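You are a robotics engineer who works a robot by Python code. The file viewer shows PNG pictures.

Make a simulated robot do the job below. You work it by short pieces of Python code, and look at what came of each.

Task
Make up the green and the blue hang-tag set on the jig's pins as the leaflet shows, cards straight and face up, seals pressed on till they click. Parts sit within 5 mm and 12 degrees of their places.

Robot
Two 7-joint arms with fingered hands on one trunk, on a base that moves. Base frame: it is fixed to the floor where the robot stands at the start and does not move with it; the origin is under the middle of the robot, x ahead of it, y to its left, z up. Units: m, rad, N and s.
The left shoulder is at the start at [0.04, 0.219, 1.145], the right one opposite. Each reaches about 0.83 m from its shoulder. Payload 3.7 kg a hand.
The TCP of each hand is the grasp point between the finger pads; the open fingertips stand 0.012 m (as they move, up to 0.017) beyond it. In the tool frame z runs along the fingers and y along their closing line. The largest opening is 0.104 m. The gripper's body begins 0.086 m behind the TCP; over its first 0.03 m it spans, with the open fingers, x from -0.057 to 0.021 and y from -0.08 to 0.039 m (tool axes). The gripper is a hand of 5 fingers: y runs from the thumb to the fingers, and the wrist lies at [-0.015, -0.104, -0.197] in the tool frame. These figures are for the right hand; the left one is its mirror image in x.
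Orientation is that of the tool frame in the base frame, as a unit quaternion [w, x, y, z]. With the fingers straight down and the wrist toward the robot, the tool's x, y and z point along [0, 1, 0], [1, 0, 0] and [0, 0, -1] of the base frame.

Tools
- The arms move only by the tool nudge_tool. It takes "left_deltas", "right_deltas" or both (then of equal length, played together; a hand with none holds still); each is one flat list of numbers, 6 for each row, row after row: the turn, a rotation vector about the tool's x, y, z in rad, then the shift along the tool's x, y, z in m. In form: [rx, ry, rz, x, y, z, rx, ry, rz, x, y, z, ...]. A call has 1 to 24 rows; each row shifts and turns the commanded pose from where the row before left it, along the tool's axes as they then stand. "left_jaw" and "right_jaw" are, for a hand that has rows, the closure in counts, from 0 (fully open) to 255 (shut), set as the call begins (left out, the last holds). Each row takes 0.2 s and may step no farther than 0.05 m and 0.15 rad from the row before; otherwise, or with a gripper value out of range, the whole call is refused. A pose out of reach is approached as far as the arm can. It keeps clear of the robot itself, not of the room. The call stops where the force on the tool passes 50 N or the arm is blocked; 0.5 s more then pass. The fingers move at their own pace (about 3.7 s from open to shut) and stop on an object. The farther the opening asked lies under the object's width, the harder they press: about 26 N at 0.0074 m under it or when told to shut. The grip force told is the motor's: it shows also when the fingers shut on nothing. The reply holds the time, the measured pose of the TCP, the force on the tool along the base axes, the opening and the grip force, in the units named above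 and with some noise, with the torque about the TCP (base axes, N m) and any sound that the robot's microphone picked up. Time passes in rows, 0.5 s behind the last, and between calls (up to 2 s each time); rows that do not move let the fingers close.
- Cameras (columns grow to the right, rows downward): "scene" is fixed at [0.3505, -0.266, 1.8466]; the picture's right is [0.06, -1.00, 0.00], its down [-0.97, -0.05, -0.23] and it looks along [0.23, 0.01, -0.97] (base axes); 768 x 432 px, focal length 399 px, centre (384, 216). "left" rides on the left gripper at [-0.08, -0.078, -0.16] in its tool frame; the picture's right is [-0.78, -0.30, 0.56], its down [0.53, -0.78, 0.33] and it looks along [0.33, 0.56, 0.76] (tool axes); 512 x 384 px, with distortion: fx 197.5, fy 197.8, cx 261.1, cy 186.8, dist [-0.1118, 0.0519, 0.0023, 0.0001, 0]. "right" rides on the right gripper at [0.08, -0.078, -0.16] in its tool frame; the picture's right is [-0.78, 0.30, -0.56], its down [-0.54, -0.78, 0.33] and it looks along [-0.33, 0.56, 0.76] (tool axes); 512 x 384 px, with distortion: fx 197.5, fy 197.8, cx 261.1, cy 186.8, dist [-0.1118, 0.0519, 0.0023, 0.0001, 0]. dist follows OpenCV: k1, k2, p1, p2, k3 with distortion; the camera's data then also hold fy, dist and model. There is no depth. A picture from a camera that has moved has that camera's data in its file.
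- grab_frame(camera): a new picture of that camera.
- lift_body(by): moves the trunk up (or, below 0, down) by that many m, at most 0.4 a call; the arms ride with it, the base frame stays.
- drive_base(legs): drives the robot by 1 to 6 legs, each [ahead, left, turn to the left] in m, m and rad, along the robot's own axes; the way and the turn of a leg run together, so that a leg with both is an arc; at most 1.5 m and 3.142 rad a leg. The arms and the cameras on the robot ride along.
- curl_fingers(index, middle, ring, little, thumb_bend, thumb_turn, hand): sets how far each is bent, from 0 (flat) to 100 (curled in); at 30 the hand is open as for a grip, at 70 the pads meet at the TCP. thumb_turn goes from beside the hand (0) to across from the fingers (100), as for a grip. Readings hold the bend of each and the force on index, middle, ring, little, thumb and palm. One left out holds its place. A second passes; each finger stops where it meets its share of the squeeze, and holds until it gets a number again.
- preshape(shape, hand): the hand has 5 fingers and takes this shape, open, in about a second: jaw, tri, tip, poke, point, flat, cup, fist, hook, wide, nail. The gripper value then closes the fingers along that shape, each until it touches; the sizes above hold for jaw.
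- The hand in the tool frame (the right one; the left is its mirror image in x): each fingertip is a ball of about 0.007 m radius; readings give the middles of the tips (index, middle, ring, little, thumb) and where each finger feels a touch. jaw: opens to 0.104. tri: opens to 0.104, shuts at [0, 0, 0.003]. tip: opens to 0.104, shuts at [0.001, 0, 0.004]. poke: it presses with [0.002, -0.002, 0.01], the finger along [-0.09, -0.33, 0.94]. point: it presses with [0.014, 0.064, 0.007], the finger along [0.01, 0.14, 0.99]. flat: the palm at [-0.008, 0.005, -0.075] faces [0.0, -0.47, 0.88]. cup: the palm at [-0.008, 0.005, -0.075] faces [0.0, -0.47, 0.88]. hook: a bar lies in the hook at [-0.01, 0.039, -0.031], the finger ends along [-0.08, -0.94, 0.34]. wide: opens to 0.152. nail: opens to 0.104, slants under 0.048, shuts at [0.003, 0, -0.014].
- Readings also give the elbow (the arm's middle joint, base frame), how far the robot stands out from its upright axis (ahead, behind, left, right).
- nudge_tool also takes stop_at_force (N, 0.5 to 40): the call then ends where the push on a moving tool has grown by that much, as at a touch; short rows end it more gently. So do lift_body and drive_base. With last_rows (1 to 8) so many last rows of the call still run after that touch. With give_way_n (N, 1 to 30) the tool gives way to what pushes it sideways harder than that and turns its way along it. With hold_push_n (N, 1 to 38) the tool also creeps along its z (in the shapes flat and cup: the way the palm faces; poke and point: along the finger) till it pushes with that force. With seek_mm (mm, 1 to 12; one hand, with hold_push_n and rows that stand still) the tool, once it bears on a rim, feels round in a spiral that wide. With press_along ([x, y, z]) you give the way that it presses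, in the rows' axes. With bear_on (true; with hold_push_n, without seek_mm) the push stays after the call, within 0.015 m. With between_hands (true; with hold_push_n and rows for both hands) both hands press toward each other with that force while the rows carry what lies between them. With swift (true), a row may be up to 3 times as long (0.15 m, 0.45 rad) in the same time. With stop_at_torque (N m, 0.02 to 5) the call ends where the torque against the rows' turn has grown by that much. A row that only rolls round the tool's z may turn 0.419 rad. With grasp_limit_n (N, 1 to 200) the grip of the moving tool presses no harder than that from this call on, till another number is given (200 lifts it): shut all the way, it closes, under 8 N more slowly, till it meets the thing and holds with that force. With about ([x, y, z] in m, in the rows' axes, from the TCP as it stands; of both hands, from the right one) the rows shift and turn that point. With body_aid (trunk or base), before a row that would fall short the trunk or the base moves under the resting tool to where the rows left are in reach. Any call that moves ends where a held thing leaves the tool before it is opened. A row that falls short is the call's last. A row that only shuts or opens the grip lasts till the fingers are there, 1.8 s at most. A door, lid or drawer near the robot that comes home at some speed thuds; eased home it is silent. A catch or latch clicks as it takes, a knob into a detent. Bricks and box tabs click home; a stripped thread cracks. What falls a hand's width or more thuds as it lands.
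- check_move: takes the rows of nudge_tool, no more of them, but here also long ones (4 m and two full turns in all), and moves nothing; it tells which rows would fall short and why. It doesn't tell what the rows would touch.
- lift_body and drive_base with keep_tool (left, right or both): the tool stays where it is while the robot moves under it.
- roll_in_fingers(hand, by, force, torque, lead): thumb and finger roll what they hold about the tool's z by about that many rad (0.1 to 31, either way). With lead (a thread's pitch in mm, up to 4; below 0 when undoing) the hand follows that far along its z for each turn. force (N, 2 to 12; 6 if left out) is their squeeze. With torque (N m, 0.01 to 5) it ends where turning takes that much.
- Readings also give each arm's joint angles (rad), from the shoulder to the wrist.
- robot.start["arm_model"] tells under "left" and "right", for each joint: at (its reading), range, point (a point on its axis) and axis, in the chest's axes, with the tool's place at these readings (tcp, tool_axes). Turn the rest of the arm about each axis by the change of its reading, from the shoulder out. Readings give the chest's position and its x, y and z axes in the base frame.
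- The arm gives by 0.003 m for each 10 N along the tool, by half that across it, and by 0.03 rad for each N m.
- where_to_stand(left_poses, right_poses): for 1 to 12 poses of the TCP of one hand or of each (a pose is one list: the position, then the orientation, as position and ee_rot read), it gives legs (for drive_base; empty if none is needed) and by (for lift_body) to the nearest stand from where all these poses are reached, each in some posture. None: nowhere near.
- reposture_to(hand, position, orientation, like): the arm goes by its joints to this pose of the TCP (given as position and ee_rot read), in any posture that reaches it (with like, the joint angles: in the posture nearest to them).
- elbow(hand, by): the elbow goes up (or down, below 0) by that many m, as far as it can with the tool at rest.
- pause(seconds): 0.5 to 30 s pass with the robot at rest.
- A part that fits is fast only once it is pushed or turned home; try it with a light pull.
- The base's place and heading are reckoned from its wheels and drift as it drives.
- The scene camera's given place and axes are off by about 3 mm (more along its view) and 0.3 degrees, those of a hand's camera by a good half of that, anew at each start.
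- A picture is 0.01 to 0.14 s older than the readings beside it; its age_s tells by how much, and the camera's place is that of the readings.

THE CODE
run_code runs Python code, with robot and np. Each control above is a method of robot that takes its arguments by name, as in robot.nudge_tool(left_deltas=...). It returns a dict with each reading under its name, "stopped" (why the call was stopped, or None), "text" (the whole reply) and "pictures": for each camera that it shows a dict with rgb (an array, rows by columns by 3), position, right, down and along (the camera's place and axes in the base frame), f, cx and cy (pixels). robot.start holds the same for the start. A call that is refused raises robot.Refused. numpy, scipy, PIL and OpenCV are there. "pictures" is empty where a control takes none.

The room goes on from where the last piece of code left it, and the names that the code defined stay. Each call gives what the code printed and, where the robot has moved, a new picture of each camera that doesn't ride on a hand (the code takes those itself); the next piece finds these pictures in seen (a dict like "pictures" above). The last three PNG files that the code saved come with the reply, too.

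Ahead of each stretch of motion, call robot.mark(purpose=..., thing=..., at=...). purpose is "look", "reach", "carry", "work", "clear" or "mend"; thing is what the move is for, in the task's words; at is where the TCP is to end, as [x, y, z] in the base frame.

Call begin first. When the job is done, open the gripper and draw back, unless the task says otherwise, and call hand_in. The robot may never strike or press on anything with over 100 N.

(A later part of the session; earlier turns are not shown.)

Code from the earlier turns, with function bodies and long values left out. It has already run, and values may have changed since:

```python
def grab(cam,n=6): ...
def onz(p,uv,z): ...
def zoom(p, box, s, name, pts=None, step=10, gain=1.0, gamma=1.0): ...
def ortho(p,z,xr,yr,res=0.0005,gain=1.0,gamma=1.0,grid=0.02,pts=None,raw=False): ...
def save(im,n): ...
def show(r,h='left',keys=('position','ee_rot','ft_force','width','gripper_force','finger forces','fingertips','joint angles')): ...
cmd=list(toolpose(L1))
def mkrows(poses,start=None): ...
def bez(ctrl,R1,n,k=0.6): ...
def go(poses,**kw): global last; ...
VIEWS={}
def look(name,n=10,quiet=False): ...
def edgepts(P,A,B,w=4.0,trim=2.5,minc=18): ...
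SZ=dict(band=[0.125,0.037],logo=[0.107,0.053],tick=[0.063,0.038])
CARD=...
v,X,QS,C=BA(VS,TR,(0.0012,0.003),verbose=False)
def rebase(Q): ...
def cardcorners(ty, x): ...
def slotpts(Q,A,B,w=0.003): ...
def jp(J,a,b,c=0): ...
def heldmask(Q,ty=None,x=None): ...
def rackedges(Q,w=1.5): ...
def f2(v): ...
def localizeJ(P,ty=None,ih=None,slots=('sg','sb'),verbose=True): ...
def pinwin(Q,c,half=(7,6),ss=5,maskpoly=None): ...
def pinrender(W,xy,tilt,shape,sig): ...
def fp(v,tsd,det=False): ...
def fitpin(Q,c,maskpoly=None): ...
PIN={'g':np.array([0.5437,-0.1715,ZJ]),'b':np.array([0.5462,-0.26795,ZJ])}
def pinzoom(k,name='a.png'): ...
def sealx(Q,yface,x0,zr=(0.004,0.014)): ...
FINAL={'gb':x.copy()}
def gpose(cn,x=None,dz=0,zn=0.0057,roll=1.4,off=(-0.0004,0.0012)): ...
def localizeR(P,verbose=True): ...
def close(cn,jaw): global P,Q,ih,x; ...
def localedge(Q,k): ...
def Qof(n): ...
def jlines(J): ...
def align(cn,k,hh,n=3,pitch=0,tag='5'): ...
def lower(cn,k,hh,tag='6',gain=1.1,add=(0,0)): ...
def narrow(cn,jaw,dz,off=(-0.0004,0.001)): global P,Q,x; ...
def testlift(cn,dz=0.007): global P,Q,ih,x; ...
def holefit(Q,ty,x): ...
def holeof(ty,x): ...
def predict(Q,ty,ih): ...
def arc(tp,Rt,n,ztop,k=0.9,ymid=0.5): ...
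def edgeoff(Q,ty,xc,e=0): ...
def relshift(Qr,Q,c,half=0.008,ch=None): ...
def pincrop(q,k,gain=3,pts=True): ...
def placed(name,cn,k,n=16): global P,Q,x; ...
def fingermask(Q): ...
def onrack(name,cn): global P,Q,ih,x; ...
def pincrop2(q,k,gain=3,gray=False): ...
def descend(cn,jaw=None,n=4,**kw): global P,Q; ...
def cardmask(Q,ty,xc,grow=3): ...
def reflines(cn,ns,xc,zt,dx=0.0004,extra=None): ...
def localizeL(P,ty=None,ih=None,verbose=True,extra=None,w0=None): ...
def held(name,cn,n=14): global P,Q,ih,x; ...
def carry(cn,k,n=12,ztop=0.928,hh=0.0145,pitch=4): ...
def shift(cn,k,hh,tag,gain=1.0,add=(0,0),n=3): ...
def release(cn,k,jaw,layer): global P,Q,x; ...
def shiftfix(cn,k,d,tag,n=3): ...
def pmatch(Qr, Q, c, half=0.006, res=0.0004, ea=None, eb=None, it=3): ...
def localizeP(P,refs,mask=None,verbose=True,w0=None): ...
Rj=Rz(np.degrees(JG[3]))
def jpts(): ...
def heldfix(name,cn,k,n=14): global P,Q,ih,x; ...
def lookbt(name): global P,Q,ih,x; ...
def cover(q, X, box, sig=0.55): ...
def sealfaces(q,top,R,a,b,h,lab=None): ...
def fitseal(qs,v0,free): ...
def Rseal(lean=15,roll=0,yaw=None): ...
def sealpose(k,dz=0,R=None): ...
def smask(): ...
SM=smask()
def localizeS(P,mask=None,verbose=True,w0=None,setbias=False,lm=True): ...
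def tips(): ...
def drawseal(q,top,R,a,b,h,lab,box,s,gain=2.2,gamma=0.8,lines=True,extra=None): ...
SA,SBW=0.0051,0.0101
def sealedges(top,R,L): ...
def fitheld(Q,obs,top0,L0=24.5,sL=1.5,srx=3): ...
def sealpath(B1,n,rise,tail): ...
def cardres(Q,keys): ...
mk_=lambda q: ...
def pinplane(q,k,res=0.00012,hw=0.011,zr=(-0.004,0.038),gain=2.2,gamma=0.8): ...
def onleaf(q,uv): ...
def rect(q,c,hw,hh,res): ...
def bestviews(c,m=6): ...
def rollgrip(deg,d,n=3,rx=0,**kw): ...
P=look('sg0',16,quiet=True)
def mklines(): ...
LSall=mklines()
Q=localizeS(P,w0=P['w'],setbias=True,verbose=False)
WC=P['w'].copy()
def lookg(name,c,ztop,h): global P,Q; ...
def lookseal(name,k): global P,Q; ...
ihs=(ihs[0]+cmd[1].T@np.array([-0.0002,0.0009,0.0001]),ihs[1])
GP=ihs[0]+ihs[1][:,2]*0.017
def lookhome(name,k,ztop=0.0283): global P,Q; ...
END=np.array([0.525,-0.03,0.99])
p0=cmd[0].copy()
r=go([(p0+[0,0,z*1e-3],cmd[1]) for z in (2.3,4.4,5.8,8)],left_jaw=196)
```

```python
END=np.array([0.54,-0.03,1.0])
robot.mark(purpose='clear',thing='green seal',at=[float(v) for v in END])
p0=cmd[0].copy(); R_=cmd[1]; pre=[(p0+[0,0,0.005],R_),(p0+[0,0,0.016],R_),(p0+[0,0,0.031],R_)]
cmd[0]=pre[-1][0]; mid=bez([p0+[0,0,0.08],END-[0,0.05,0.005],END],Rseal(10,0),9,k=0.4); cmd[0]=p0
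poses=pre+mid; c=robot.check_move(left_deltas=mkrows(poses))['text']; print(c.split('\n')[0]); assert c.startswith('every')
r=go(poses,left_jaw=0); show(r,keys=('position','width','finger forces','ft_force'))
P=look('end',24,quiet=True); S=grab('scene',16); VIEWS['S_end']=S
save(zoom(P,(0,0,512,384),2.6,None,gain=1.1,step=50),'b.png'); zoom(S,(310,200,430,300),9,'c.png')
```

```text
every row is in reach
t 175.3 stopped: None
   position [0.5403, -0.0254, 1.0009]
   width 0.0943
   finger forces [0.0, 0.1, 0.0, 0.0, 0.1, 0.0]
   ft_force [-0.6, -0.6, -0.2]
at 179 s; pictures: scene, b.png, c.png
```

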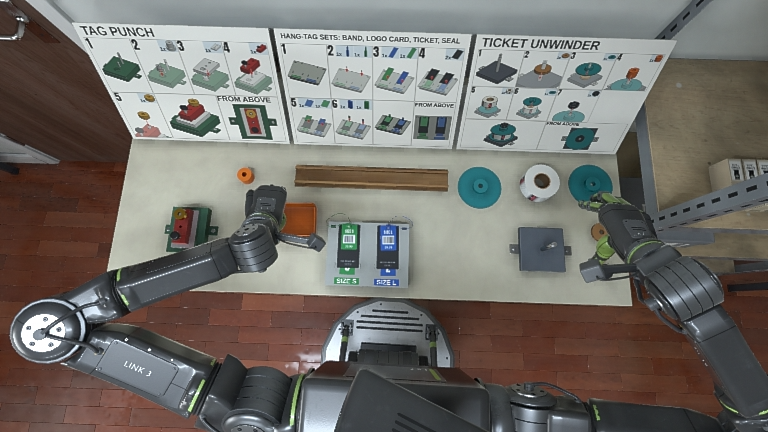

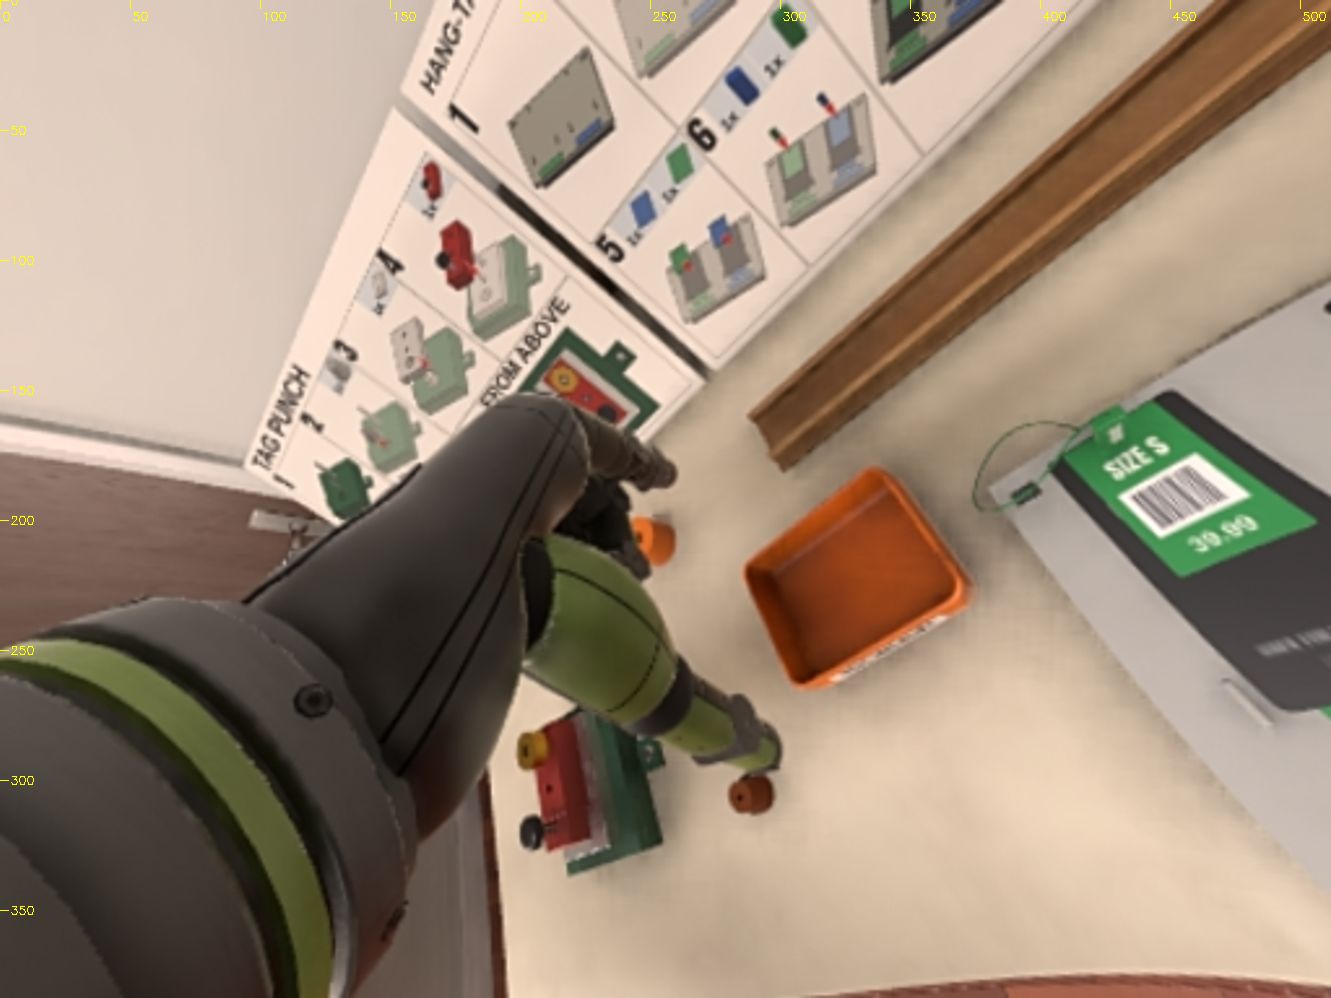

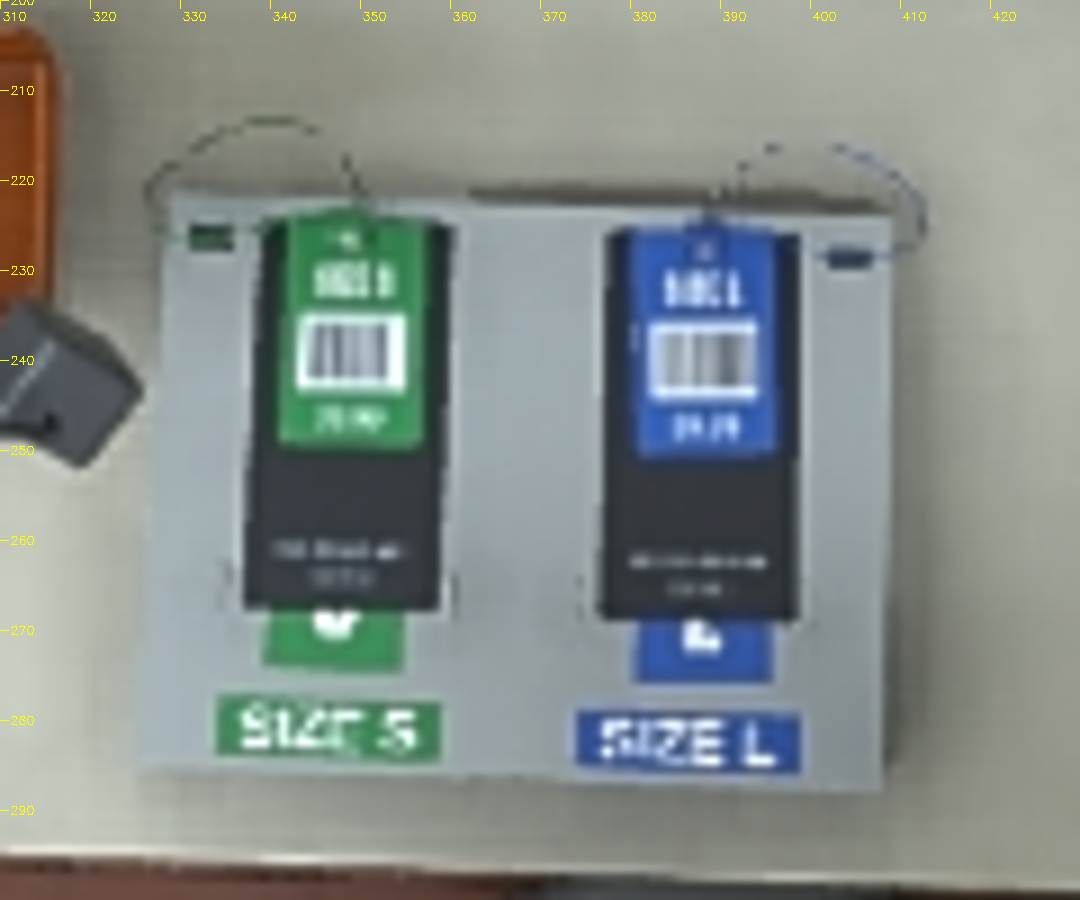

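```python
def tailfit(cn,k,names,z):
    ty=CARD[cn][0]; Lg,Wd=SZ[ty]; hl=Lg/2-0.0058; out=[]
    for n in names:
        q=Qof(n); q['mask']=SM; xc=FINAL[cn].copy(); xc[2]=z; xc[3:5]=0; Cc=cardcorners(ty,xc); ys=[];xs=[]
        for A,B in((Cc[2],Cc[1]),(Cc[3],Cc[0])):
            d=(B-A)/np.linalg.norm(B-A); uv=edgepts(q,A+d*0.002,A+d*0.014,w=3,minc=12,trim=1)
            if len(uv): X=(onz(q,uv,z)-PIN[k])@Rj; ys.append(np.median(X[:,1])); xs.append(np.median(X[:,0]))
        if len(ys)==2: out.append(np.mean(ys)/np.mean(xs))
    a=np.mean(out) if out else np.nan; print(cn,'views',len(out),'turn deg %.1f'%np.degrees(a),'centre off mm %.1f'%(abs(a)*hl*1e3),'tail off mm %.1f'%(abs(a)*(Lg-0.0058)*1e3))
for cn,z in(('bb',0.877),('l2',0.8778),('bt',0.8786)): tailfit(cn,'b',['sb16','sb17','sg8'],z)
for cn,z in(('gb',0.877),('l1',0.8778),('gt',0.8786)): tailfit(cn,'g',['sg0','sg5','sg8'],z)
save(np.vstack([zoom(QS['S0'],(90,140,650,310),2.4,None,step=50),zoom(VIEWS['S_end'],(90,140,650,310),2.4,None,step=50)]),'a.png')
q=Qof('sb17'); save(ortho(q,0.8775,(0.40,0.57),(-0.33,-0.2),res=0.0002,gain=1.2,pts=[PIN['b']+Rj@[a,0,0] for a in(0,-0.056,-0.102,-0.118,-0.13)]),'b.png')
```

```text
bb views 2 turn deg 1.5 centre off mm 1.4 tail off mm 3.0
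l2 views 2 turn deg -0.1 centre off mm 0.1 tail off mm 0.2
bt views 3 turn deg 1.7 centre off mm 0.8 tail off mm 1.7
gb views 3 turn deg 0.1 centre off mm 0.1 tail off mm 0.2
l1 views 3 turn deg 0.3 centre off mm 0.2 tail off mm 0.5
gt views 3 turn deg 1.5 centre off mm 0.7 tail off mm 1.5
at 179 s; pictures: a.png, b.png
```

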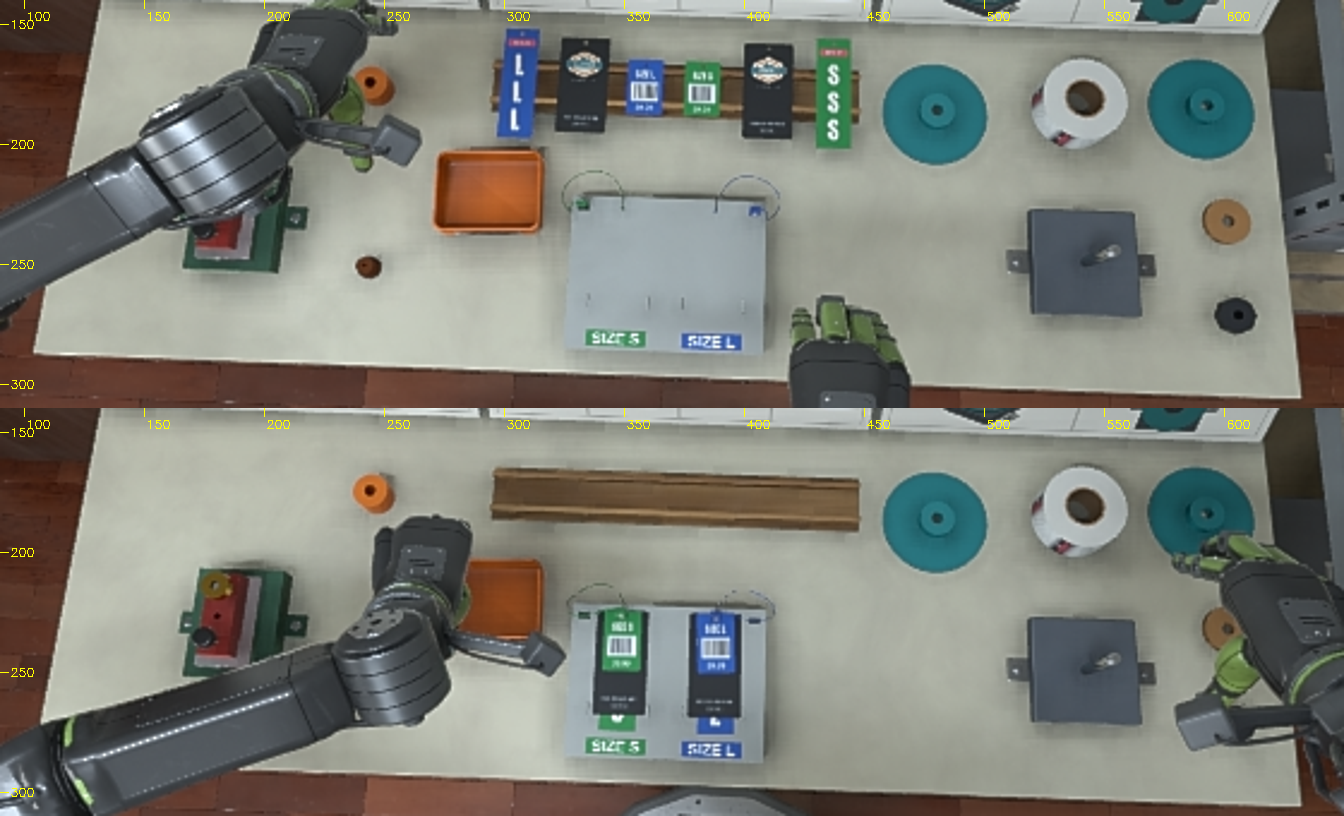

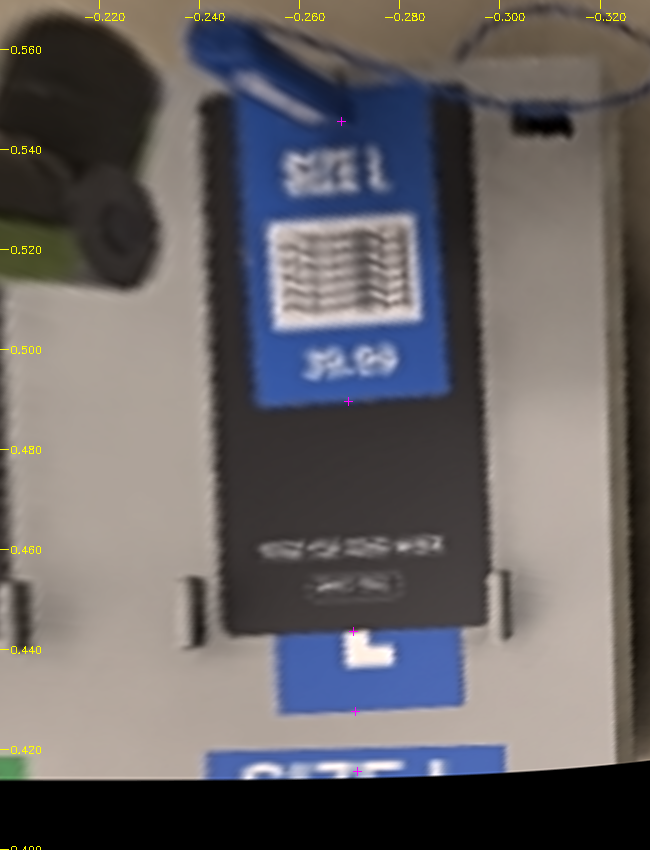

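Request:
hand_in()

```text
Handed in.
```

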